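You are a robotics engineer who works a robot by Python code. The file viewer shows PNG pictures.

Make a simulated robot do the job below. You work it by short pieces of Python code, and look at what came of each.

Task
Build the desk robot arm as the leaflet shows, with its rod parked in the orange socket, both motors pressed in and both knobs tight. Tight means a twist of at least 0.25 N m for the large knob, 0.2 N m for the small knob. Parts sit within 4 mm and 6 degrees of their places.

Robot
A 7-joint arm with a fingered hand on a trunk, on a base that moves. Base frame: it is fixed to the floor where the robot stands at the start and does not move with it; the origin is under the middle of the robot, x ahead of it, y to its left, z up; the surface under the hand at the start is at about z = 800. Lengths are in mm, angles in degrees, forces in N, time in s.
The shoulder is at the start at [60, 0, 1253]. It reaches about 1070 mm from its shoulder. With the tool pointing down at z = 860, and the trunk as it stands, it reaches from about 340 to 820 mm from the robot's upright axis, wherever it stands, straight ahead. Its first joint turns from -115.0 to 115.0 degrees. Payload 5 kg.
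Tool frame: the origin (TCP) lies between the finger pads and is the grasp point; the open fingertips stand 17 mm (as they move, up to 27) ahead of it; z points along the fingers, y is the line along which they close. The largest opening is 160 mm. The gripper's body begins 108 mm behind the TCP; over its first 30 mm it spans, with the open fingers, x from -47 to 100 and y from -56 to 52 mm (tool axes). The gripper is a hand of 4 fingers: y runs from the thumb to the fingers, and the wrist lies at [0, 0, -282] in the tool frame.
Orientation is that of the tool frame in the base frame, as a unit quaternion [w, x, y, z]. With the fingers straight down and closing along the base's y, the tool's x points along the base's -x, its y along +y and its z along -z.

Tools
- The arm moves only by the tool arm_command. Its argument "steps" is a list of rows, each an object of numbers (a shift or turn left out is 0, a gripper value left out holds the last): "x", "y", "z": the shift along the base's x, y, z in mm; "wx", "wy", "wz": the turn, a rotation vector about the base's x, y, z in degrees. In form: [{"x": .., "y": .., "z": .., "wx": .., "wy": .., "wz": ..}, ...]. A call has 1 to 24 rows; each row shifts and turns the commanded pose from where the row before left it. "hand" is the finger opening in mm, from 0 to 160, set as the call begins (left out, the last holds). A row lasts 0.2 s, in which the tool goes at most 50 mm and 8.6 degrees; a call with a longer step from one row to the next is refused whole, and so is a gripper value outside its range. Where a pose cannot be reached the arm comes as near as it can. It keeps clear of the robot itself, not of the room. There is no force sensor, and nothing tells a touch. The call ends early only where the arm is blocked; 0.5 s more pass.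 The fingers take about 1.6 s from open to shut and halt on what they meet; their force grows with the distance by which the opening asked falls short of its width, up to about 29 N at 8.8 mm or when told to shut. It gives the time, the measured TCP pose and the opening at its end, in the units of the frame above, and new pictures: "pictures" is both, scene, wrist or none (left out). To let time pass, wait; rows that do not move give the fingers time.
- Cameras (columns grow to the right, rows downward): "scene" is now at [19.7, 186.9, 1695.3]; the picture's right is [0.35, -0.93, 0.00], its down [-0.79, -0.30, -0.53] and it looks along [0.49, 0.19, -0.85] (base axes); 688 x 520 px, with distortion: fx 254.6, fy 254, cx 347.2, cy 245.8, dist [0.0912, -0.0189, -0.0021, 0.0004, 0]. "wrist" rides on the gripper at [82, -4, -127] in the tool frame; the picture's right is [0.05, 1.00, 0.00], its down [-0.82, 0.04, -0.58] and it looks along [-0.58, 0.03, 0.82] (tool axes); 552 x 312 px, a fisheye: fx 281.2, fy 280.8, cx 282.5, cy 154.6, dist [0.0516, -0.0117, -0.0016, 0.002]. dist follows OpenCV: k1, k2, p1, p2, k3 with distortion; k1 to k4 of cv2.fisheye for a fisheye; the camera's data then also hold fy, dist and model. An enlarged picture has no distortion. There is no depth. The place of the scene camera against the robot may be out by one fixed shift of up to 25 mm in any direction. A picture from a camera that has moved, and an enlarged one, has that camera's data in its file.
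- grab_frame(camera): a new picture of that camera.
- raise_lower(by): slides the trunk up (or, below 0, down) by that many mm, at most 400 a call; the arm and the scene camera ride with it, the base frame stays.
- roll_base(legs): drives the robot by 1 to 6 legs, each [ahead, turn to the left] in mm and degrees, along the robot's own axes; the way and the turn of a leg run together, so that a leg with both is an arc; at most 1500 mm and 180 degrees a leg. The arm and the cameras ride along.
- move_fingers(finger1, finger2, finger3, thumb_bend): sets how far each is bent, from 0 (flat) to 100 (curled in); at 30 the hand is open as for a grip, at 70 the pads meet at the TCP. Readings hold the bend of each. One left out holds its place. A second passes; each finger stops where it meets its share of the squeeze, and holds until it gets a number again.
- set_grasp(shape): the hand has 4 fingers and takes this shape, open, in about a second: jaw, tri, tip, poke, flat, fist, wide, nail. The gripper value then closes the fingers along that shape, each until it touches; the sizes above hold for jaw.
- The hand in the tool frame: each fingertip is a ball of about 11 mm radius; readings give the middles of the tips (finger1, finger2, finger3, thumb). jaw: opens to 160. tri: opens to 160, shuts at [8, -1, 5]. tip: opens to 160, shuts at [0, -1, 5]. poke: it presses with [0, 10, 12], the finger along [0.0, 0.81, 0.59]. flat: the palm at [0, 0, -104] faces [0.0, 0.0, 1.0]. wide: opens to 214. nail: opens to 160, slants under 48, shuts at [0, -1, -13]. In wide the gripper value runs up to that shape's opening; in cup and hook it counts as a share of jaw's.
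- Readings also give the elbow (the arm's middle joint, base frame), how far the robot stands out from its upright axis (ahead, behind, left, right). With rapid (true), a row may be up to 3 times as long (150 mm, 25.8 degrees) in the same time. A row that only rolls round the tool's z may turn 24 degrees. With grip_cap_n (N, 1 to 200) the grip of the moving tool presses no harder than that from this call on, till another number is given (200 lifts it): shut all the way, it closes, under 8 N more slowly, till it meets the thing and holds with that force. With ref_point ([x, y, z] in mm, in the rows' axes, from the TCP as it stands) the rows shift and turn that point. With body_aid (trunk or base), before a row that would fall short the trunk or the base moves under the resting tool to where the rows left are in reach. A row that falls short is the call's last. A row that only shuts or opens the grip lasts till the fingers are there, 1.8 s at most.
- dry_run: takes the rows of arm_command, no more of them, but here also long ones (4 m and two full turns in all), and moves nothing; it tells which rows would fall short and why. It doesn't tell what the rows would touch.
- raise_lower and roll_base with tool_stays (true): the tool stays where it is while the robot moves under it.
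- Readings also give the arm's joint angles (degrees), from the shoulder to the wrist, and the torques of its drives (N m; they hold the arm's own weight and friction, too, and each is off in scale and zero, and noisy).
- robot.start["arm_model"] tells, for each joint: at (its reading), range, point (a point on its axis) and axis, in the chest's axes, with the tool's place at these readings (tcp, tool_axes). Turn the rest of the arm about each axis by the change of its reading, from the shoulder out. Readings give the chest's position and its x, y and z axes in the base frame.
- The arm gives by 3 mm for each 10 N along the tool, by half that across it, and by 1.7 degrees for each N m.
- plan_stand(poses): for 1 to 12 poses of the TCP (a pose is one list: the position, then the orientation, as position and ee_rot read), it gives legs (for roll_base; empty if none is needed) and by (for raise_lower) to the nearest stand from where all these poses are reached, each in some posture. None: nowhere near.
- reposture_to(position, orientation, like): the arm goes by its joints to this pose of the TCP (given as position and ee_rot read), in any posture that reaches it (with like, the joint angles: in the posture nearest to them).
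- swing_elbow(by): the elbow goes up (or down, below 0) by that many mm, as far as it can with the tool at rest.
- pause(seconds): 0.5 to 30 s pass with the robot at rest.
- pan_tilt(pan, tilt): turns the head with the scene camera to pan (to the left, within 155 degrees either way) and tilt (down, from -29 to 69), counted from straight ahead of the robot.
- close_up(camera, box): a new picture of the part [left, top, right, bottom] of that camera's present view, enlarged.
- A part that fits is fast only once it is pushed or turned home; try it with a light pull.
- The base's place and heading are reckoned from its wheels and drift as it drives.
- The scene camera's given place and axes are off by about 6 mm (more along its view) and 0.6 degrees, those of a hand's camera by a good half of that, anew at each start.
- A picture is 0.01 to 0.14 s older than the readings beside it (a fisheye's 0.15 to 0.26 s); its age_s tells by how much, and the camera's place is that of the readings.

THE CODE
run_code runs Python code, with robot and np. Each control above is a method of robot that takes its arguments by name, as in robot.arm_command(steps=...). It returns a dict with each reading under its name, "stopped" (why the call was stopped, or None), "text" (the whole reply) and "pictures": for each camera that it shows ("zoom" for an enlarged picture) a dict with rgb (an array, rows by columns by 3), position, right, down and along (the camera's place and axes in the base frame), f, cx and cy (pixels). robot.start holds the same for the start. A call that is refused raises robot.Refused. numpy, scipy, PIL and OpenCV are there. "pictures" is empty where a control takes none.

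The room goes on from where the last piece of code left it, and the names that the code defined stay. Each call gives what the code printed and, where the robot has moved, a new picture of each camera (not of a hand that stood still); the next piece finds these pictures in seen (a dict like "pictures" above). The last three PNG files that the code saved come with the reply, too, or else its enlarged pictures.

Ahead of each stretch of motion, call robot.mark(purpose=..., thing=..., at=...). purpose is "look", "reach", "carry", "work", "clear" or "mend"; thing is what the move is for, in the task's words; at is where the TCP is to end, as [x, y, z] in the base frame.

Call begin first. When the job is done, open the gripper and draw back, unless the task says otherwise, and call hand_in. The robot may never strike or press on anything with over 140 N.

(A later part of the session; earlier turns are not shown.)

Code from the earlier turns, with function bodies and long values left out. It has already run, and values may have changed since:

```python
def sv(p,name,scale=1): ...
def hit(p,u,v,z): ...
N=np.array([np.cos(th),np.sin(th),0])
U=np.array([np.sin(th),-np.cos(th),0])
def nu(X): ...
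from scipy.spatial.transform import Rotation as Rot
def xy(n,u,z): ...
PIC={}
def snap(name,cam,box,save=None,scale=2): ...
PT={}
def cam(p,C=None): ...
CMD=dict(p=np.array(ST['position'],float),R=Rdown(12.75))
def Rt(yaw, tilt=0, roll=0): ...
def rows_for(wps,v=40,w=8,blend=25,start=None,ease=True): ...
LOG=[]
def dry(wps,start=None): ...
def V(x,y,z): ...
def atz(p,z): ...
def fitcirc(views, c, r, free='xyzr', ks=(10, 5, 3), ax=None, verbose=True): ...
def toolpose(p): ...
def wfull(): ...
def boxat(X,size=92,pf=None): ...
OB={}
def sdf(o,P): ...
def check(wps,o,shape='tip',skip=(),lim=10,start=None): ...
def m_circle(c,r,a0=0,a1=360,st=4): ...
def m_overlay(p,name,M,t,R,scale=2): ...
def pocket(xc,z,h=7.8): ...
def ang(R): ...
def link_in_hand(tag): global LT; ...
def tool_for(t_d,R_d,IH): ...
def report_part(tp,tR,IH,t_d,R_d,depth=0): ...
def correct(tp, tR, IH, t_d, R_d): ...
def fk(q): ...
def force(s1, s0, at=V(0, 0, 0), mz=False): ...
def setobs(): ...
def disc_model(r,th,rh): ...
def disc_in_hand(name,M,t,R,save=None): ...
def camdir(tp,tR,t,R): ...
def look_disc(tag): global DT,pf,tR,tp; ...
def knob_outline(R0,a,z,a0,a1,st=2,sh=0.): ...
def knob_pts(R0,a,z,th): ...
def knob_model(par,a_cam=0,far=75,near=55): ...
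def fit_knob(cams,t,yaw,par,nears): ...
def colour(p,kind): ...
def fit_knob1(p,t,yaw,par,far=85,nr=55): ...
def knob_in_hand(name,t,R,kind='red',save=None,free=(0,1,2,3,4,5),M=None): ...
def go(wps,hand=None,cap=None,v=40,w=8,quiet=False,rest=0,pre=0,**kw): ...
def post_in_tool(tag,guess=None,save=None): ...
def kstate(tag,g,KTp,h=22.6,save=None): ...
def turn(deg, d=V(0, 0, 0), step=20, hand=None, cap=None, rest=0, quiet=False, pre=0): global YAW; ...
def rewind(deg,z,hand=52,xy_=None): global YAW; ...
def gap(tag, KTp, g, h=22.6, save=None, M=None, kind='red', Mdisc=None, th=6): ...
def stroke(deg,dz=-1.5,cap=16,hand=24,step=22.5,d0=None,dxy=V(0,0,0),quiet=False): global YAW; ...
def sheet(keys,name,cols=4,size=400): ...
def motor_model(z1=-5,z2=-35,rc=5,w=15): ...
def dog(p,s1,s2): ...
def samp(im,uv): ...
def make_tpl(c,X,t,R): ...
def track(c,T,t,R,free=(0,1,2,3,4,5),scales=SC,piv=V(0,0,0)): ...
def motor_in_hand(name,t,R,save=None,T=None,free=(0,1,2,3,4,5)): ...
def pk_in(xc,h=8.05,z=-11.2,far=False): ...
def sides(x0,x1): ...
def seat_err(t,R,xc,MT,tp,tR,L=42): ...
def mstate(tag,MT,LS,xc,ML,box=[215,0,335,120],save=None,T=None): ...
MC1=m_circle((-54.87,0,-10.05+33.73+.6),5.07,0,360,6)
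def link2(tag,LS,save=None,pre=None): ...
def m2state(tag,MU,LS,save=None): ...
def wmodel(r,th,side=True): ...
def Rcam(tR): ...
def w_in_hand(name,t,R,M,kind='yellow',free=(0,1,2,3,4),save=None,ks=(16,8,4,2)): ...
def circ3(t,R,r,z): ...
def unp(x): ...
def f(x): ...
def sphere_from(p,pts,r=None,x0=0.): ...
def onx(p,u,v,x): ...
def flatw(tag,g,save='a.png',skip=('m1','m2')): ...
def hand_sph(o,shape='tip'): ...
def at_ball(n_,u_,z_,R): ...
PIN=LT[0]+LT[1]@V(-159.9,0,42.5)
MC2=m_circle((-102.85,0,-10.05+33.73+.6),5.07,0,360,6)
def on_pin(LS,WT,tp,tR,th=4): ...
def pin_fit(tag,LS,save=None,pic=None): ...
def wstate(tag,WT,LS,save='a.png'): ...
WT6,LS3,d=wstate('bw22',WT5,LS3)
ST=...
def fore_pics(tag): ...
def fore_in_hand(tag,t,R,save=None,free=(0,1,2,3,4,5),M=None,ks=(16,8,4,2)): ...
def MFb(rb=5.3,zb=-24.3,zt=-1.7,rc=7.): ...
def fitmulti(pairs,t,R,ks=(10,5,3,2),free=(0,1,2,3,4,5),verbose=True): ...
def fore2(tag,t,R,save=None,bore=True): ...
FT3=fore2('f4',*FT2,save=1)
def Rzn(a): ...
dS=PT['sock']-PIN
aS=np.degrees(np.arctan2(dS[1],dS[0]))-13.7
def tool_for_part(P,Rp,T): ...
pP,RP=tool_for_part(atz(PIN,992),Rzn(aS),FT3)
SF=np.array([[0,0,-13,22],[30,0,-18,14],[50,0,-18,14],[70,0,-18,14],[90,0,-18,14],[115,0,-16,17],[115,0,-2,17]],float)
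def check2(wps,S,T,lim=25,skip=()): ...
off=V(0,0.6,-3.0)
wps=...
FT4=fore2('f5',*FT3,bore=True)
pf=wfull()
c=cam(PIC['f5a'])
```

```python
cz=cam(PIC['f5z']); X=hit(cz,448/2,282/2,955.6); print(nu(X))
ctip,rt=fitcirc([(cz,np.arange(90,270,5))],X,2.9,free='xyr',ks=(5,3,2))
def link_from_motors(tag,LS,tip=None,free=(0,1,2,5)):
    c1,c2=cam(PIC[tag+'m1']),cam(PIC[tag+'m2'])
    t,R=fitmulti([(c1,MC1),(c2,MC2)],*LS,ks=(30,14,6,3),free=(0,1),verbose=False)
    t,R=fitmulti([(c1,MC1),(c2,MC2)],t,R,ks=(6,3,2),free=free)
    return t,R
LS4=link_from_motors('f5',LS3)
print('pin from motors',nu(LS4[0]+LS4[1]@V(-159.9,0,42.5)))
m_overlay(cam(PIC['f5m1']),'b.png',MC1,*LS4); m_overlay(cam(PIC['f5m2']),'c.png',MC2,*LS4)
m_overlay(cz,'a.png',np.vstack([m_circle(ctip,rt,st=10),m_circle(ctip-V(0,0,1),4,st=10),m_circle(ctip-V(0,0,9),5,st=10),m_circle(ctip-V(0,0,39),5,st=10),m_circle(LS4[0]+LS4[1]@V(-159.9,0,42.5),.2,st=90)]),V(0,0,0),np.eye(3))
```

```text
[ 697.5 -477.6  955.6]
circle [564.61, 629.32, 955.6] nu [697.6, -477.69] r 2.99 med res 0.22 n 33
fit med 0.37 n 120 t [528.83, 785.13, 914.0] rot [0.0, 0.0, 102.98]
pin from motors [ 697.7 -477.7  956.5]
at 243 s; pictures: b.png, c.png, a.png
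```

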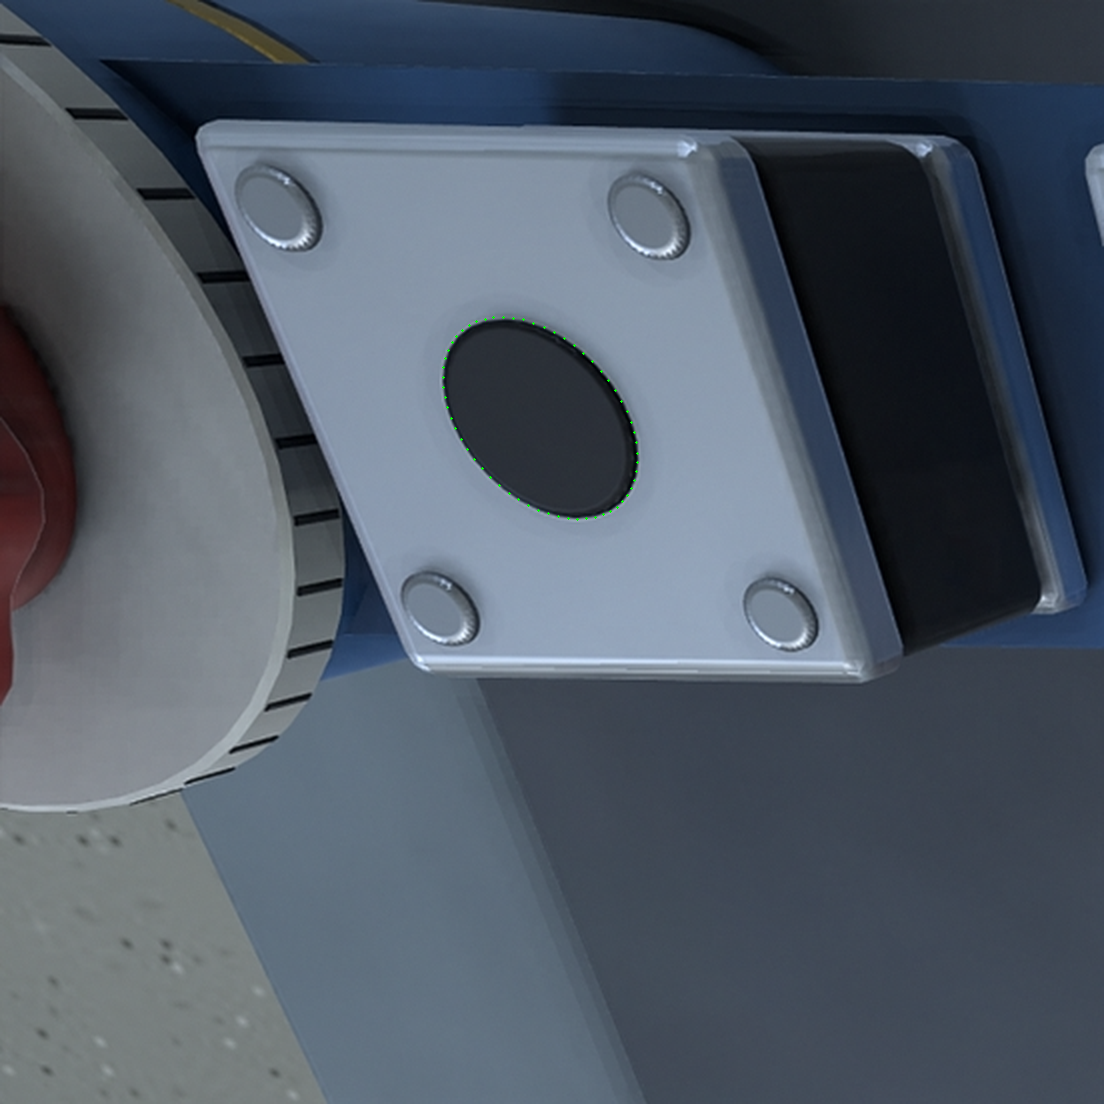

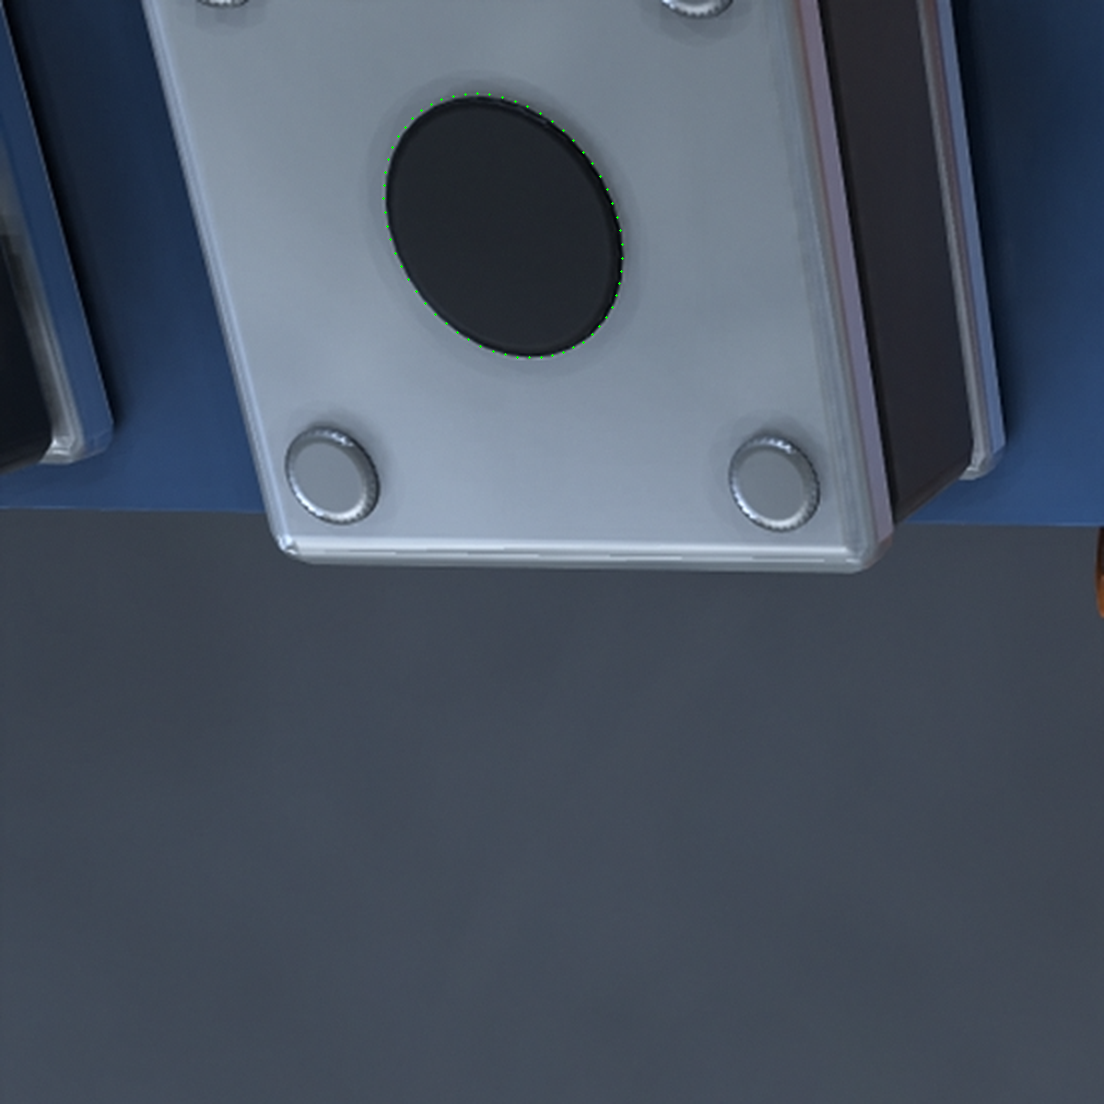

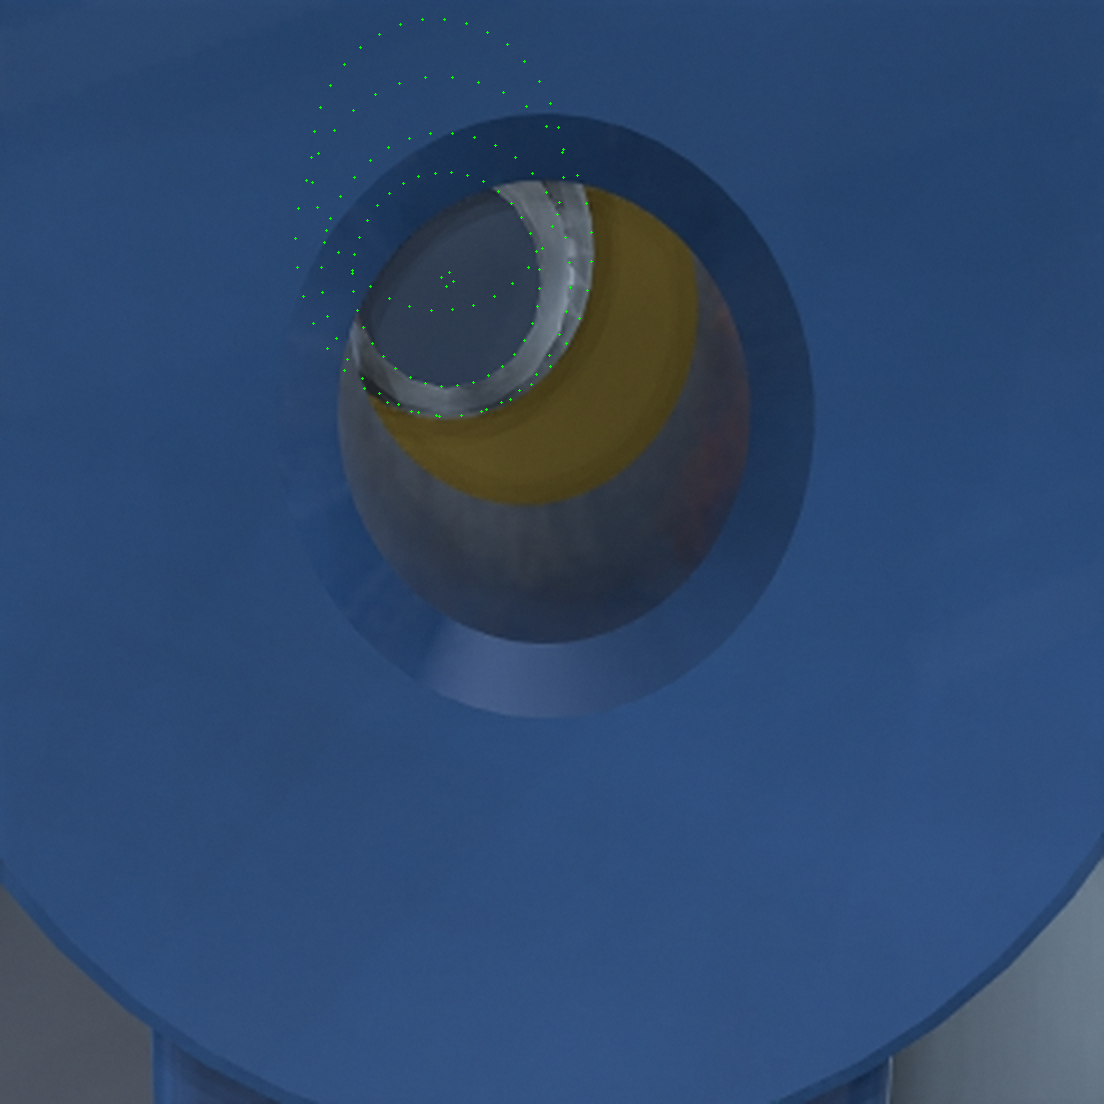

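```python
p=CMD['p']-0.3*N-2.0*U
s0=dict(ST)
go([(p+V(0,0,-5),RP,4),(p+V(0,0,-12.5),RP,3)],rest=2)
def fore_on_pin(tag,FT,LS,save=True):
    fore_pics(tag); pf=wfull()
    snap(tag+'m2','wrist',boxat(LS[0]+LS[1]@V(-102.85,0,24),70,pf)); snap(tag+'m1','wrist',boxat(LS[0]+LS[1]@V(-54.8,0,24),70,pf)); snap(tag+'z','wrist',[255,0,305,50])
    FT=fore2(tag,*FT,bore=False); LS=link_from_motors(tag,LS)
    tp,tR=toolpose(PIC[tag+'a']); pin=LS[0]+LS[1]@V(-159.9,0,42.5); hub=tp+tR@FT[0]; Rw=tR@FT[1]
    print('pin',nu(pin).round(2).tolist(),'hub top - pin tip',(nu(hub)-nu(pin)).round(2).tolist(),'angle to link',round(np.degrees(np.arctan2((LS[1].T@Rw)[1,0],(LS[1].T@Rw)[0,0])),2))
    if save: m_overlay(cam(PIC[tag+'z']),'a.png',np.vstack([m_circle(pin,3,st=15),m_circle(hub-V(0,0,1.5),5.2,st=10),m_circle(atz(hub,pin[2]),3,st=5),m_circle(hub-V(0,0,24.5),5.2,st=10)]),V(0,0,0),np.eye(3))
    return FT,LS
FT5,LS5=fore_on_pin('f6',FT4,LS4)
print(force(ST,s0)[0])
```

```text
t 243.9 stop None pos [504.2, 611.8, 971.3] nu [ 634.75 -474.98] err [-1.12 -0.89 -4.03] rot err [-0.02  0.15 -0.14] open 17.5
  tips [[29.3, 18.7, 5.9], [1.2, 17.7, 6.6], [-29.7, 19.2, 6.6], [0.6, -21.6, 4.1]] 
  q [-54.1, 28.3, -28.0, 127.6, 13.7, 34.4, 91.3] tq [-0.5, -17.54, -1.84, -5.59, -0.08, -0.15, 0.04] chest z 1252.6
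fit med 0.25 n 150 t [62.49, -1.97, -6.74] rot [1.79, 179.45, 2.35]
forearm in tool [62.49, -1.97, -6.74] world leans (along, across) [0.18, 0.47] in tool [0.51, -1.51] dir -179.03 hub [699.24, -474.38, 979.26]
fit med 0.34 n 115 t [530.57, 782.87, 914.28] rot [0.0, 0.0, 103.1]
pin [699.21, -475.05, 956.78] hub top - pin tip [0.03, 0.67, 22.47] angle to link 89.63
[ 0.3  1.  -2.5]
at 244 s; pictures: scene, wrist, a.png
```

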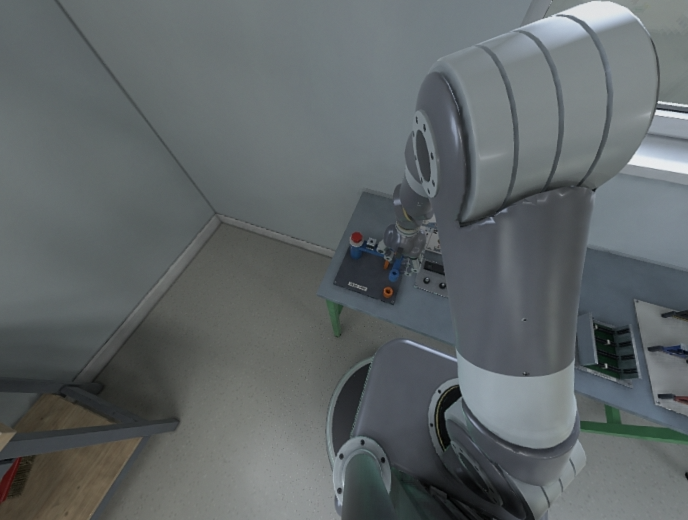

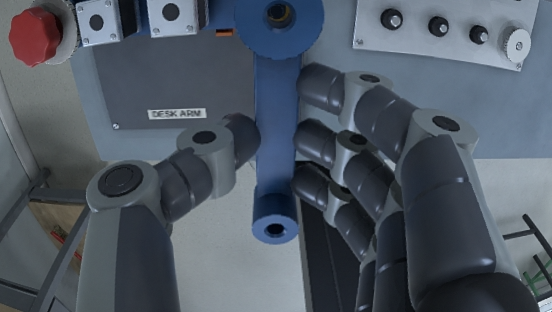

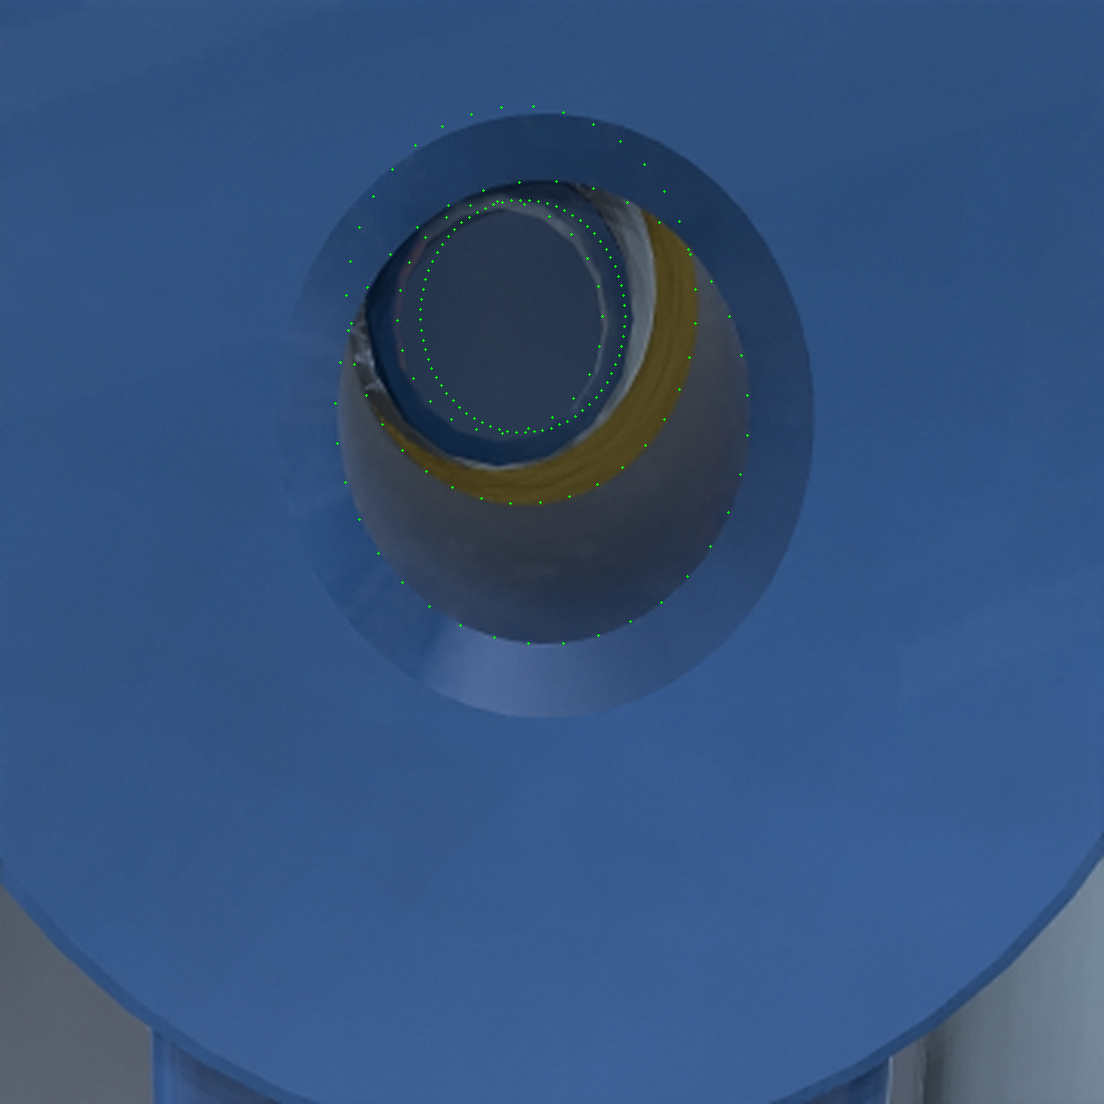

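```python
p=CMD['p']-0.55*U
s0=dict(ST)
go([(p+V(0,0,-2),RP,2),(p+V(0,0,-17),RP,3)],rest=1)
print(force(ST,s0)[0])
FT6,LS6=fore_on_pin('f7',FT5,LS5)
```

```text
t 245.7 stop None pos [502.4, 612.2, 955.5] nu [ 633.1  -475.79] err [-2.79 -1.02 -2.83] rot err [-0.14  0.14 -0.14] open 17.5
  tips [[29.3, 18.7, 5.9], [1.2, 17.7, 6.6], [-29.7, 19.2, 6.6], [0.6, -21.6, 4.1]] 
  q [-52.7, 30.4, -26.3, 127.5, 16.2, 32.0, 90.6] tq [0.51, -17.27, -1.61, -5.63, 0.04, -0.02, -0.06] chest z 1252.6
[ 0.4 -0.2  0.2]
fit med 0.22 n 153 t [62.51, -1.94, -6.8] rot [1.73, 179.5, 2.24]
forearm in tool [62.51, -1.94, -6.8] world leans (along, across) [0.21, 0.7] in tool [0.47, -1.44] dir -179.02 hub [698.97, -475.99, 963.16]
fit med 0.37 n 120 t [530.5, 783.74, 913.64] rot [0.0, 0.0, 103.0]
pin [699.07, -475.91, 956.14] hub top - pin tip [-0.1, -0.09, 7.02] angle to link 89.72
at 246 s; pictures: scene, wrist, a.png
```

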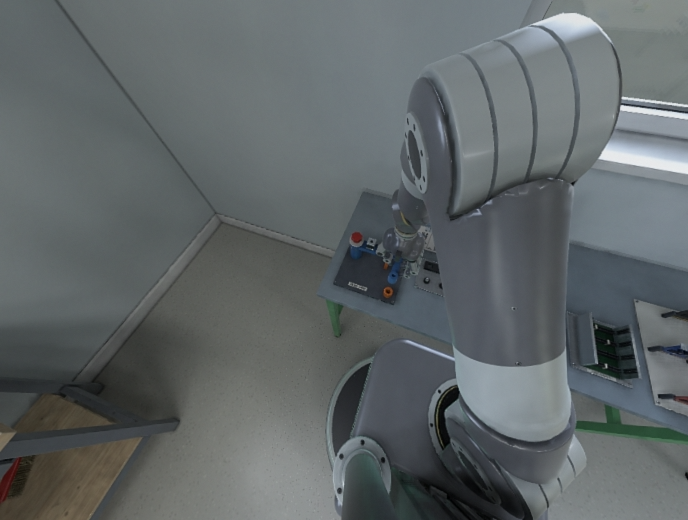

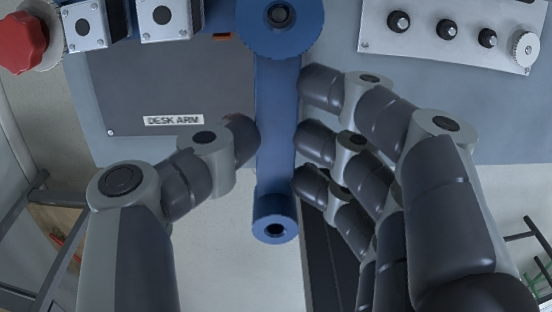

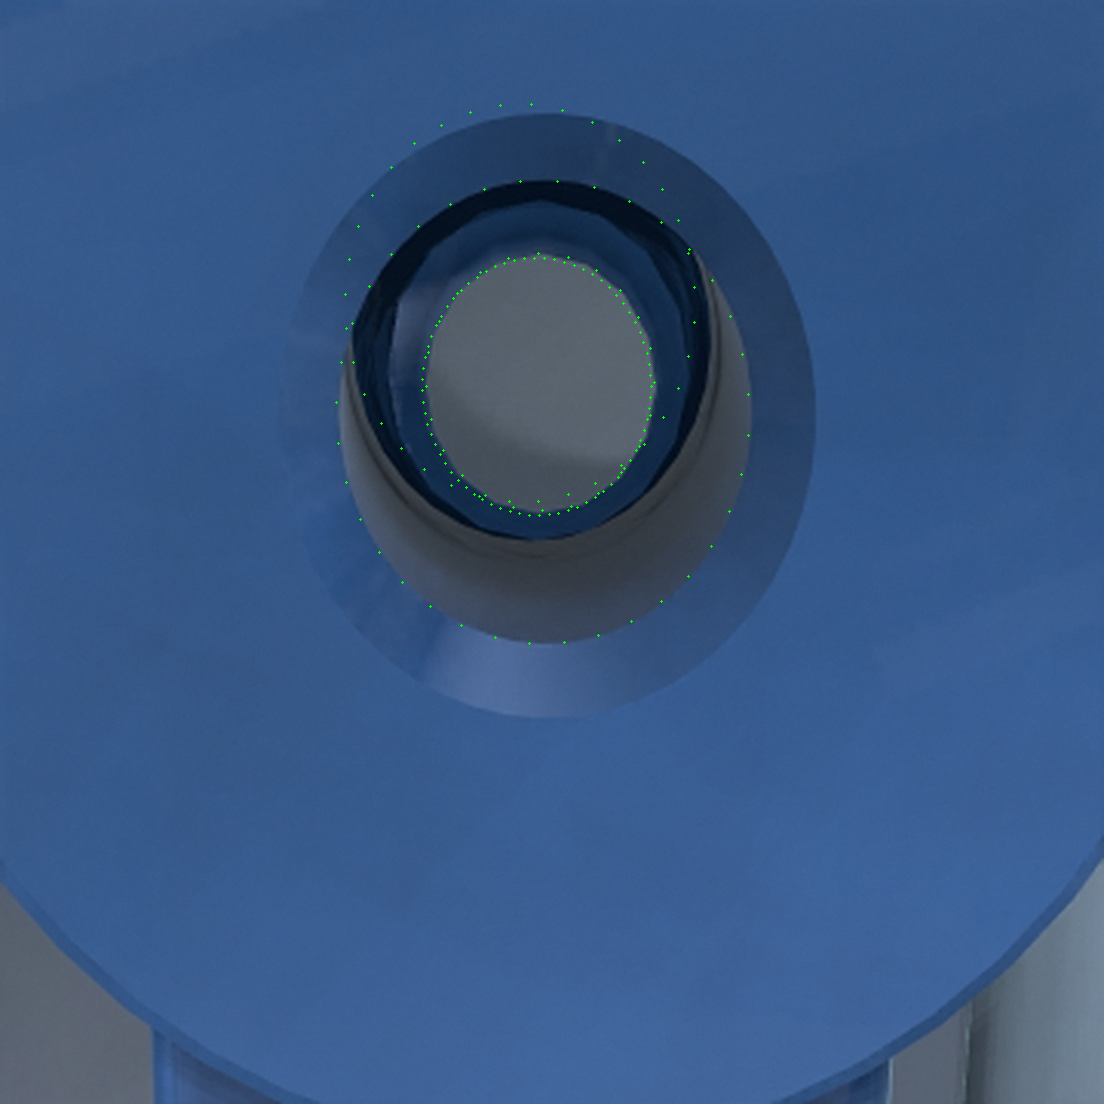

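```python
p=CMD['p'].copy()
check([(p+V(0,0,-24),RP)],46,'jaw',lim=20)
s0=dict(ST)
go([(p+V(0,0,-16),RP,4),(p+V(0,0,-20),RP,2)],rest=1)
print(force(ST,s0)[0])
FT7,LS7=fore_on_pin('f8',FT6,LS6)
snap('sf8','scene',[365,235,425,305],'b.png',2)
```

```text
clearance {}
t 247.2 stop None pos [504.7, 613.0, 935.2] nu [ 635.52 -476.03] err [-0.49 -0.22 -3.13] rot err [-0.01  0.04 -0.02] open 16.8
  tips [[29.2, 16.1, 6.7], [0.2, 16.8, 5.1], [-29.8, 18.3, 5.4], [0.5, -19.1, 3.0]] 
  q [-50.9, 33.1, -24.1, 127.2, 19.0, 29.1, 89.7] tq [-0.73, -18.24, -1.75, -5.13, 0.12, -0.31, 0.0] chest z 1252.7
[-0.5 -0.   0.2]
fit med 0.33 n 152 t [62.55, -1.82, -7.47] rot [1.61, 179.81, 1.99]
forearm in tool [62.55, -1.82, -7.47] world leans (along, across) [-0.14, 0.83] in tool [0.16, -1.27] dir -178.89 hub [698.81, -476.27, 942.92]
fit med 0.35 n 120 t [529.88, 783.67, 912.53] rot [0.0, 0.0, 103.04]
pin [698.57, -475.99, 955.03] hub top - pin tip [0.25, -0.29, -12.11] angle to link 89.55
at 247 s; pictures: scene, wrist, a.png, b.png
```

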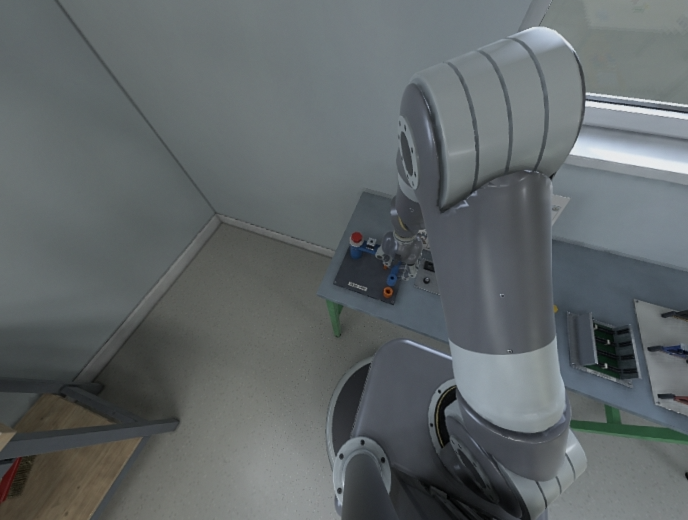

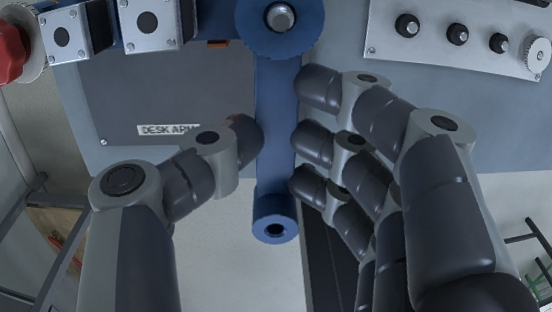

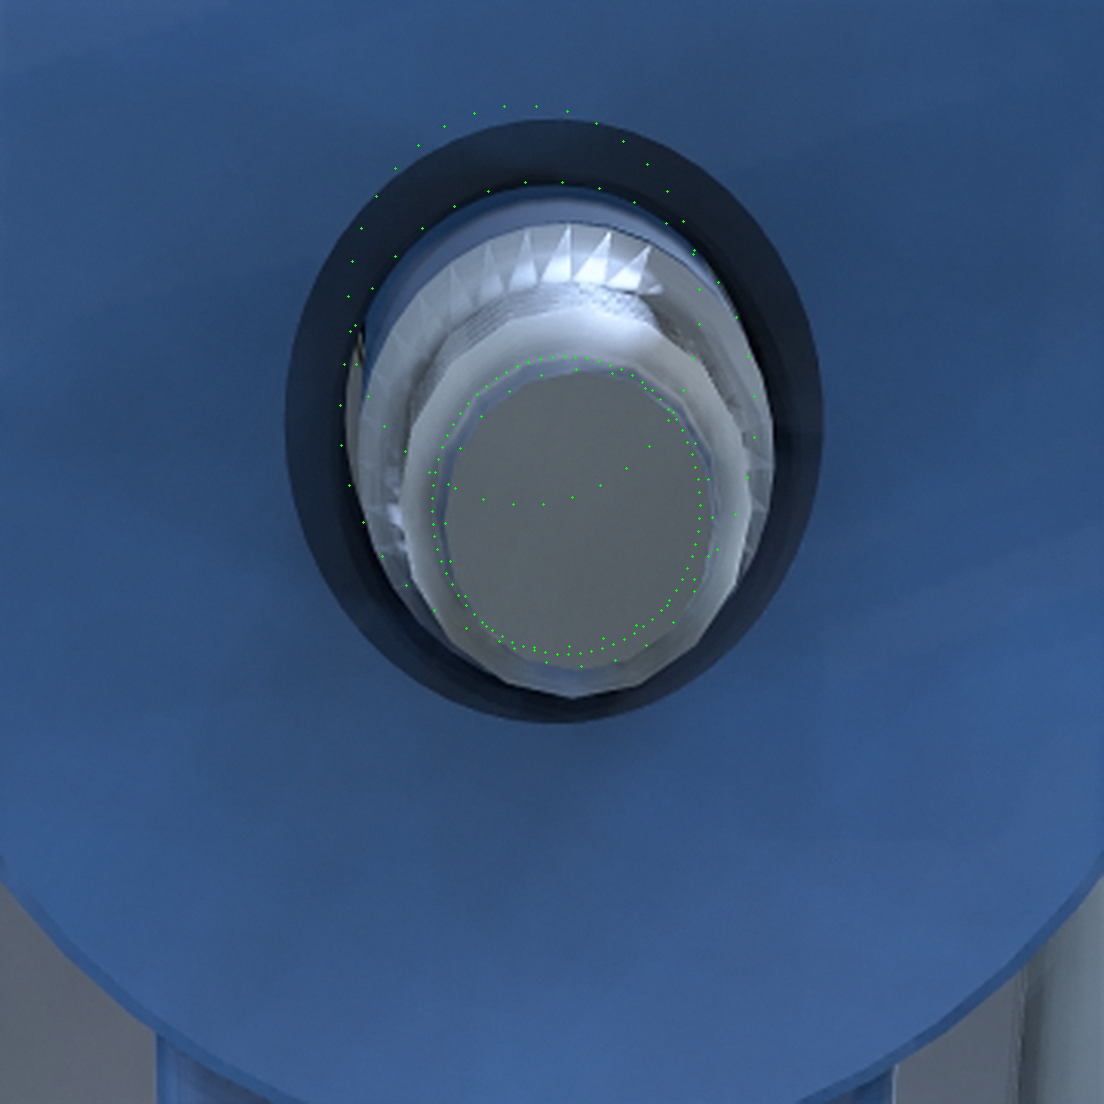

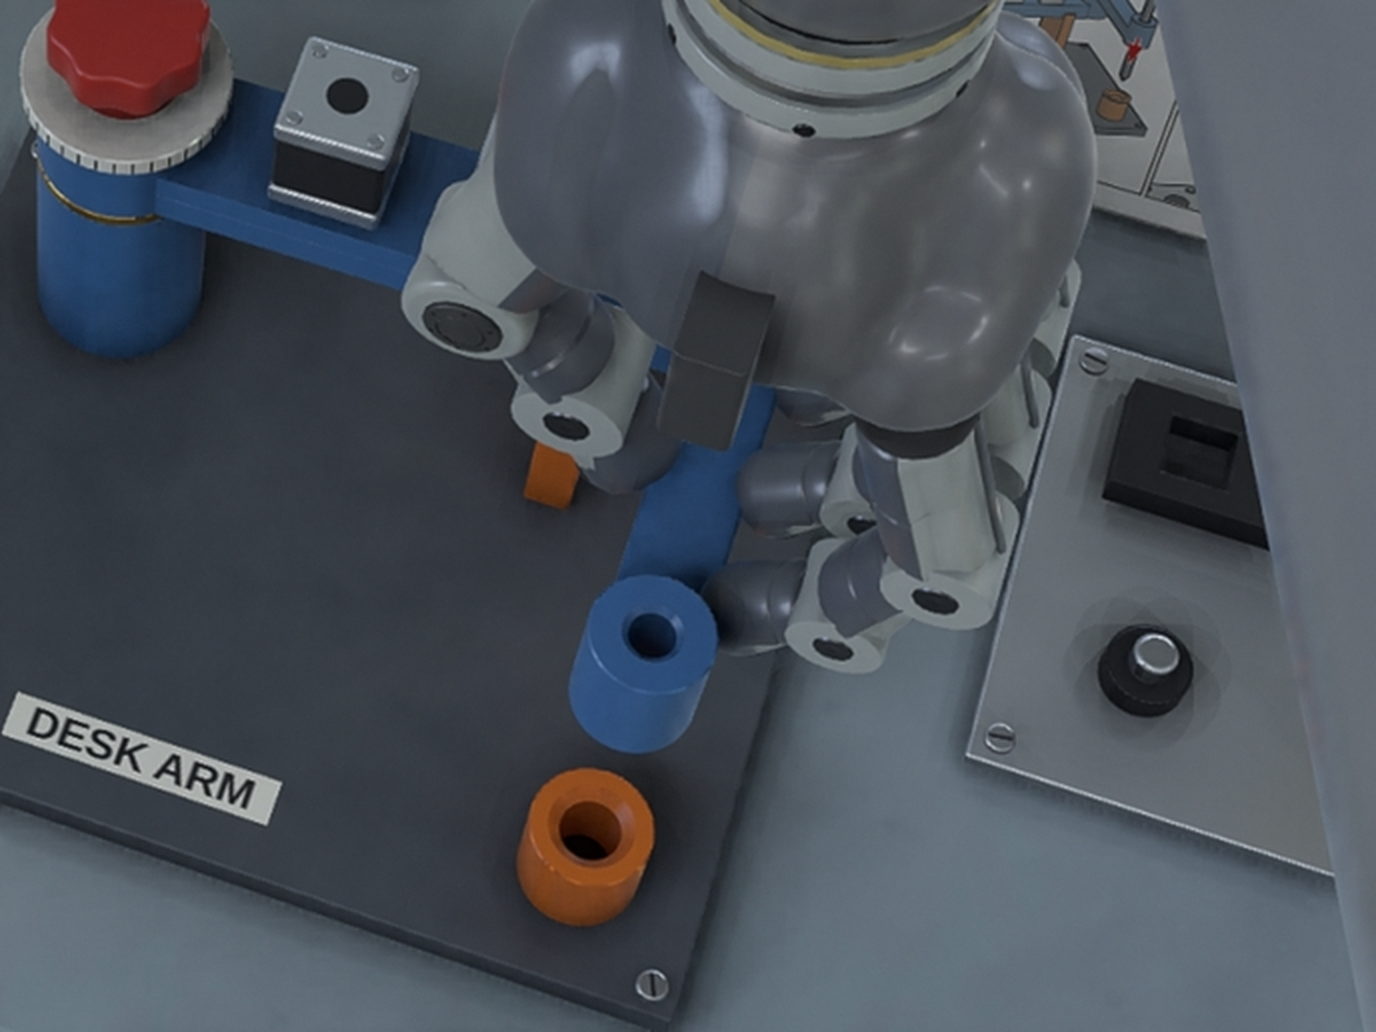

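```python
snap('sf8z','scene',[378,266,408,302],'b.png',2)
c=cam(PIC['sf8z']); print(PIC['sf8z']['rgb'].shape)
cs,rs=fitcirc([(c,np.arange(-80,81,5))],PT['sock']-V(0,0,.5),16,free='xyr',ks=(25,12,6,3))
E0=atz(PT['sock'],950.3)
ce,re=fitcirc([(c,np.arange(-80,81,5))],E0,14,free='xyr',ks=(25,12,6,3))
cb,rb=fitcirc([(c,np.arange(0,360,5))],ce-V(0,0,1),5.2,free='xyr',ks=(10,5,3))
cb2,rb2=fitcirc([(c,np.arange(0,360,5))],cs-V(0,0,2),7.2,free='xyr',ks=(10,5,3))
m_overlay(c,'a.png',np.vstack([m_circle(cs,rs),m_circle(ce,re),m_circle(cb,rb,st=10),m_circle(cb2,rb2,st=10)]),V(0,0,0),np.eye(3))
```

```text
(516, 688, 3)
circle [453.13, 598.38, 838.78] nu [581.96, -474.04] r 14.92 med res 0.08 n 33
circle [453.33, 599.55, 950.3] nu [582.43, -475.13] r 13.94 med res 0.18 n 33
circle [453.41, 599.57, 949.3] nu [582.51, -475.13] r 5.21 med res 0.09 n 72
circle [452.97, 598.34, 836.78] nu [581.79, -474.04] r 7.43 med res 0.05 n 72
at 247 s; pictures: b.png, a.png
```

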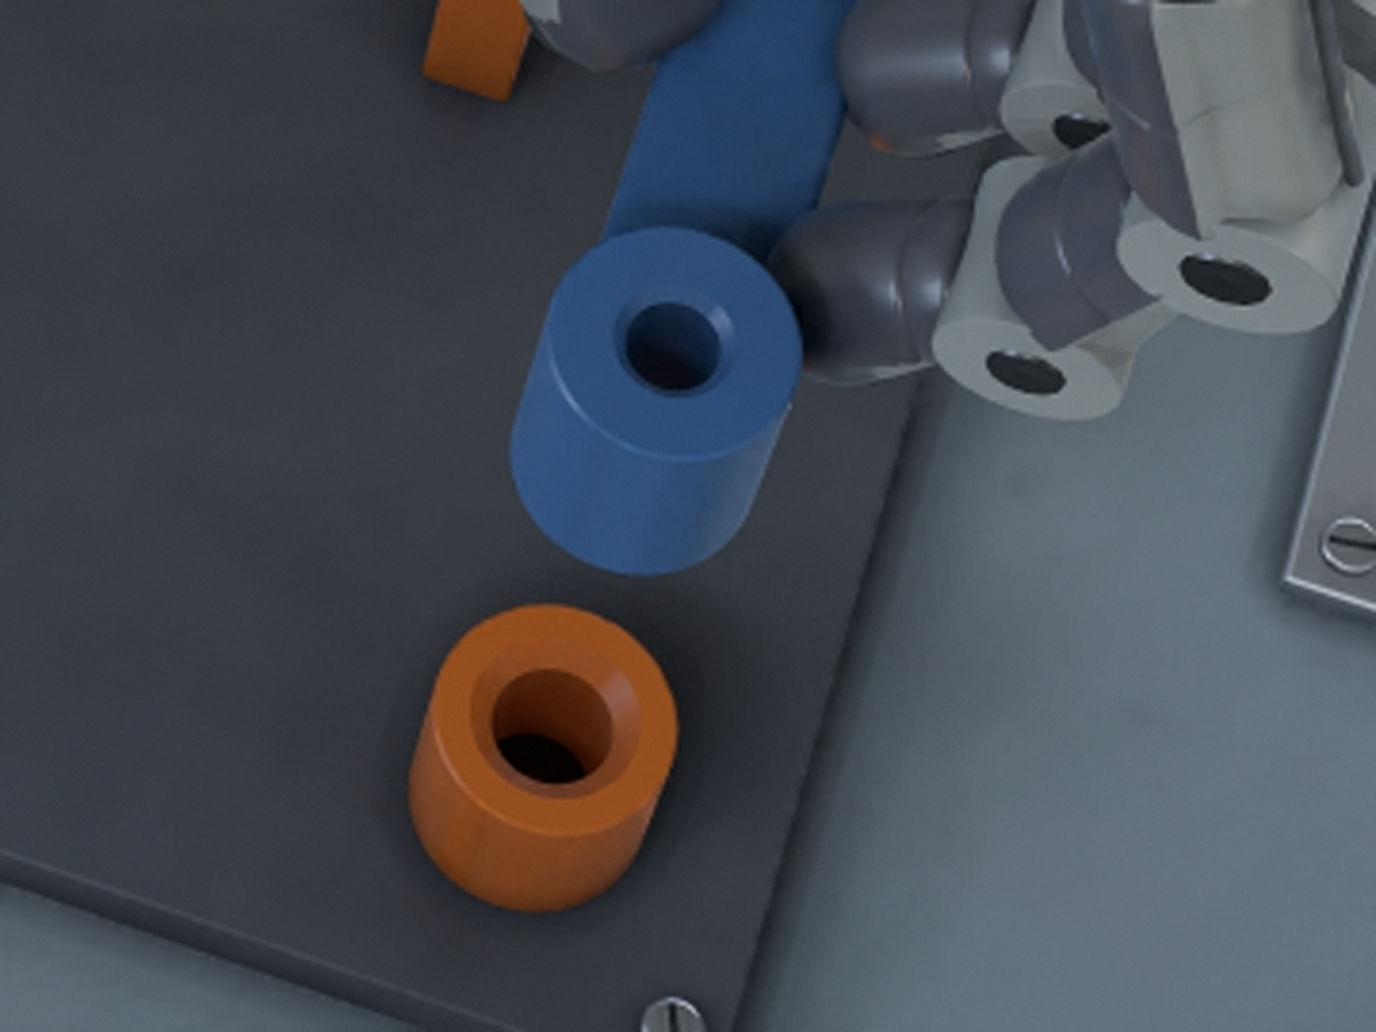

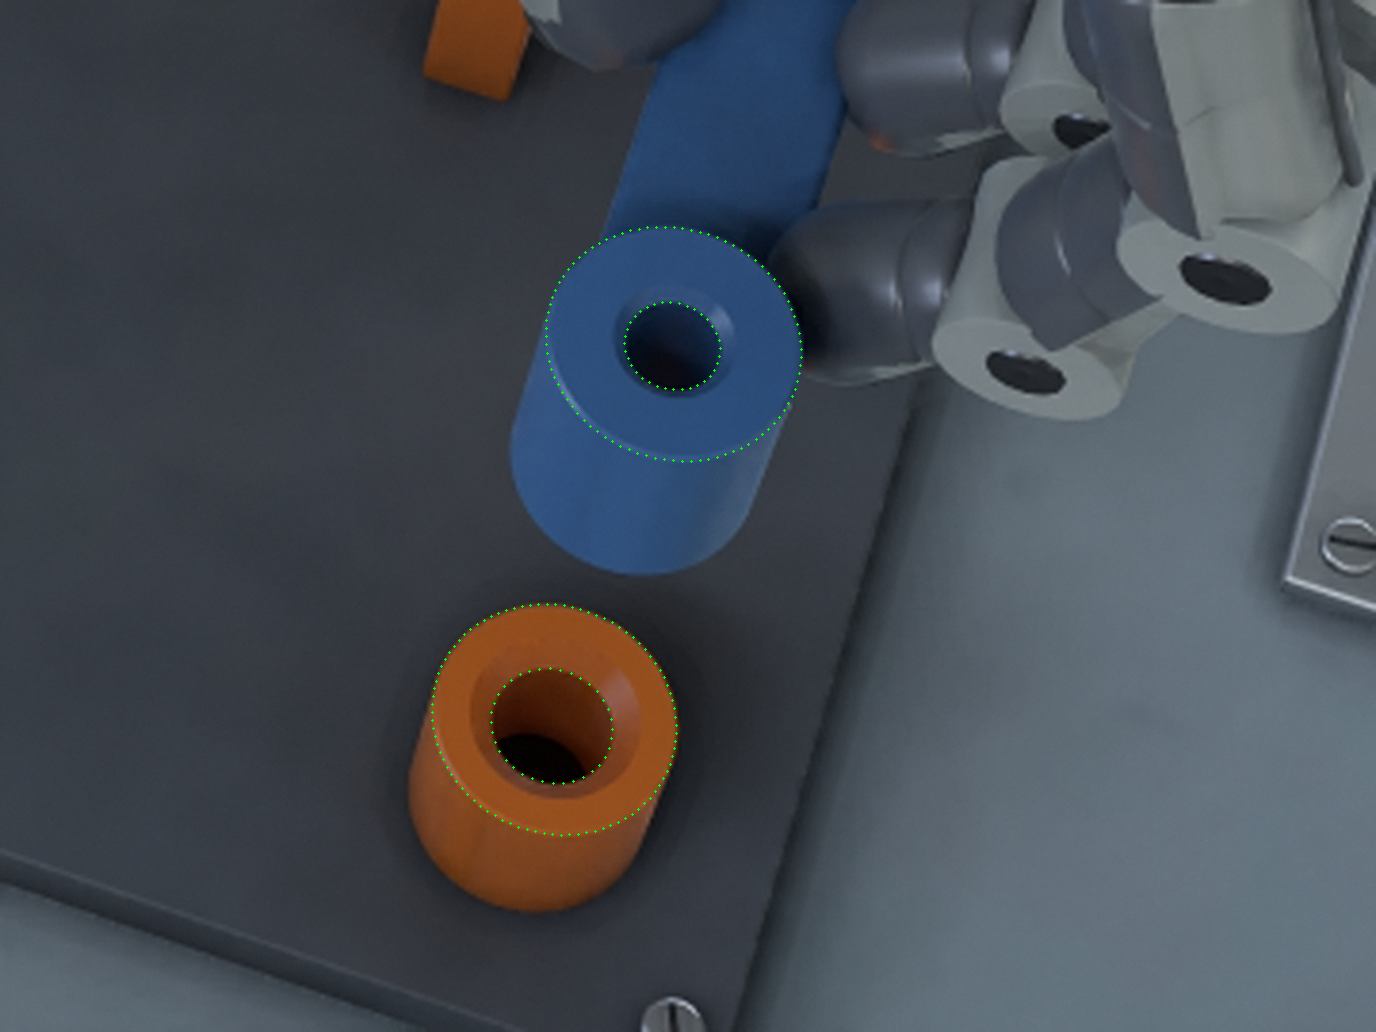

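```python
def yaw_of(R):
    x=R[:,0]; return round(float((np.degrees(np.arctan2(-x[1],-x[0]))-13.7+180)%360-180),1), round(float(np.degrees(np.arccos(-R[2,2]))),1)
for i,(p,R,s) in enumerate(LOG):
    if 55<s['time_s']<100: print(i,s['time_s'],nu(p).round(1).tolist(),yaw_of(R),s['shape'],s['opening'],np.round(s['position'][2],1),s['fingertips'])
print(ST['text'])
```

```text
24 56.1 [552.1, -4.0, 915.0] (116.0, 0.0) jaw 63.7 913.8 [[29.5, 41.5, 5.7], [-0.2, 42.5, 7.5], [-30.8, 42.0, 6.6], [-0.8, -44.9, 3.2]]
25 57.9 [547.9, -41.7, 820.8] (95.9, 0.0) jaw 50.6 819.9 [[29.7, 37.0, 6.4], [0.3, 36.6, 7.3], [-30.4, 37.2, 5.6], [0.1, -37.4, 4.7]]
26 58.6 [547.9, -41.7, 819.4] (95.9, 0.0) jaw 46.6 819.0 [[29.8, 33.7, 5.0], [-0.3, 33.5, 6.3], [-29.6, 33.6, 5.9], [-0.1, -35.0, 4.0]]
27 60.3 [547.9, -41.7, 819.4] (95.9, 0.0) jaw 29.3 819.1 [[29.9, 25.8, 6.2], [0.4, 25.0, 6.7], [-30.0, 25.5, 6.0], [0.4, -27.1, 3.7]]
28 61.7 [547.9, -41.7, 859.4] (95.9, 0.0) jaw 29.2 859.7 [[29.9, 25.8, 6.2], [0.4, 25.0, 6.7], [-30.0, 25.5, 6.0], [0.4, -27.1, 3.7]]
29 67.0 [699.3, -571.9, 954.6] (-91.4, 1.2) jaw 29.1 955.3 [[29.9, 25.8, 6.2], [0.4, 25.0, 6.7], [-30.0, 25.5, 6.0], [0.3, -26.1, 4.1]]
30 68.3 [698.2, -570.2, 941.0] (-91.2, 1.5) jaw 28.7 941.5 [[29.9, 25.8, 6.2], [0.1, 24.9, 7.7], [-30.0, 25.5, 6.0], [0.0, -27.5, 3.7]]
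31 69.7 [698.8, -570.9, 925.0] (-91.2, 1.5) jaw 29.0 924.8 [[29.9, 25.8, 6.2], [0.1, 24.9, 7.7], [-30.0, 25.5, 6.0], [0.0, -27.5, 3.7]]
32 71.3 [699.0, -570.8, 901.3] (-91.2, 2.3) jaw 29.0 902.0 [[29.9, 25.8, 6.2], [0.1, 24.9, 7.7], [-30.0, 25.5, 6.0], [0.0, -27.5, 3.7]]
33 77.4 [678.0, -237.6, 855.7] (42.0, 13.0) tip 60.6 854.1 [[29.8, 123.4, -13.2], [0.0, 40.8, 6.2], [-30.1, 123.4, -14.9], [-1.1, -42.9, 4.0]]
34 78.5 [679.6, -236.2, 823.4] (42.0, 13.0) tip 60.6 824.4 [[29.8, 123.4, -13.2], [0.0, 40.8, 6.2], [-30.1, 123.4, -14.9], [-1.1, -42.9, 4.0]]
35 79.1 [678.2, -237.8, 823.4] (42.0, 13.0) tip 60.7 824.8 [[29.8, 123.4, -13.2], [0.0, 40.8, 6.2], [-30.1, 123.4, -14.9], [0.0, -44.0, 4.0]]
36 80.0 [678.2, -237.8, 823.4] (42.0, 13.0) tip 47.7 825.3 [[29.9, 121.9, -12.9], [0.0, 36.1, 7.2], [-30.1, 123.4, -14.9], [-0.5, -37.0, 5.2]]
37 82.1 [678.2, -237.8, 847.4] (42.0, 13.0) tip 47.6 848.0 [[29.9, 95.1, 4.3], [-0.1, 33.7, 6.0], [-29.2, 94.5, 4.0], [0.0, -36.4, 3.7]]
38 85.8 [699.5, -632.4, 942.2] (52.0, 12.5) tip 47.7 940.8 [[30.2, 94.4, 3.2], [-0.1, 33.7, 6.0], [-30.1, 93.6, 5.3], [-0.2, -34.7, 3.2]]
39 87.1 [701.8, -632.7, 929.7] (52.0, 12.5) tip 47.7 928.2 [[30.2, 94.4, 3.2], [-0.1, 33.7, 6.0], [-30.1, 93.6, 5.3], [-0.2, -34.7, 3.2]]
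40 88.1 [701.0, -633.1, 922.7] (52.0, 12.5) tip 47.7 923.3 [[30.2, 94.4, 3.2], [-0.1, 33.7, 6.0], [-30.1, 93.6, 5.3], [-0.2, -34.7, 3.2]]
41 89.0 [700.6, -632.6, 919.2] (52.0, 12.5) tip 47.7 922.1 [[30.2, 94.4, 3.2], [-0.1, 33.7, 6.0], [-30.1, 93.6, 5.3], [-0.2, -34.7, 3.2]]
42 90.4 [700.6, -632.6, 919.2] (52.0, 12.5) tip 63.5 919.0 [[30.6, 122.5, -13.8], [0.2, 42.0, 6.3], [-30.7, 124.7, -15.1], [0.4, -44.1, 4.2]]
43 93.0 [909.8, -658.1, 855.5] (73.5, 0.0) tip 63.1 855.8 [[29.8, 124.7, -15.2], [0.2, 42.0, 6.3], [-30.0, 124.0, -14.0], [0.4, -44.1, 4.2]]
44 94.2 [911.6, -655.2, 822.9] (73.1, 0.0) tip 46.6 822.7 [[29.8, 124.7, -15.2], [-0.5, 33.5, 6.1], [-29.7, 121.9, -12.6], [0.0, -37.1, 3.9]]
45 95.1 [911.5, -659.1, 822.9] (73.1, 0.0) tip 46.7 822.2 [[29.8, 124.7, -15.2], [-0.1, 34.8, 7.1], [-30.0, 125.2, -15.3], [0.3, -36.9, 5.3]]
46 96.8 [911.5, -659.1, 822.9] (73.1, 0.0) tip 33.6 822.1 [[29.6, 102.0, 0.7], [0.3, 27.2, 6.5], [-30.0, 103.8, 1.0], [-0.1, -29.0, 3.6]]
47 98.0 [911.5, -659.1, 852.9] (73.1, 0.0) tip 33.6 853.6 [[29.7, 94.9, 4.5], [0.3, 27.2, 6.5], [-30.8, 93.6, 3.9], [-0.1, -29.0, 3.6]]
time_s: 247.2
position: [504.7, 613.0, 935.2]
ee_rot: [0.017, 0.995, 0.102, 0.005]
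opening: 16.8
shape: jaw
bend: [67.0, 67.0, 67.0, 66.0]
fingertips: [[29.2, 16.1, 6.7], [0.2, 16.8, 5.1], [-29.8, 18.3, 5.4], [0.5, -19.1, 3.0]]
joint angles: [-50.9, 33.1, -24.1, 127.2, 19.0, 29.1, 89.7]
joint torques: [-0.73, -18.24, -1.75, -5.13, 0.12, -0.31, 0.0]
elbow: [311.2, 550.5, 1559.2]
joints allow a turn about the tool's z of: [140.0, -330.0]
trunk travel left (down, up): [-862.0, 128.0]
robot x, y, heading: [134.5, 328.9, 12.8]
stands out: [531.0, 302.0, 345.0, 345.0]
chest position: [133.3, 331.4, 1252.7]
chest axes: [[0.9754, 0.2205, 0.0001], [-0.2205, 0.9754, -0.0001], [-0.0002, 0.0, 1.0]]
head pan, tilt: [20.8, 58.1]
at 247 s; pictures: none, as the robot has not moved
```

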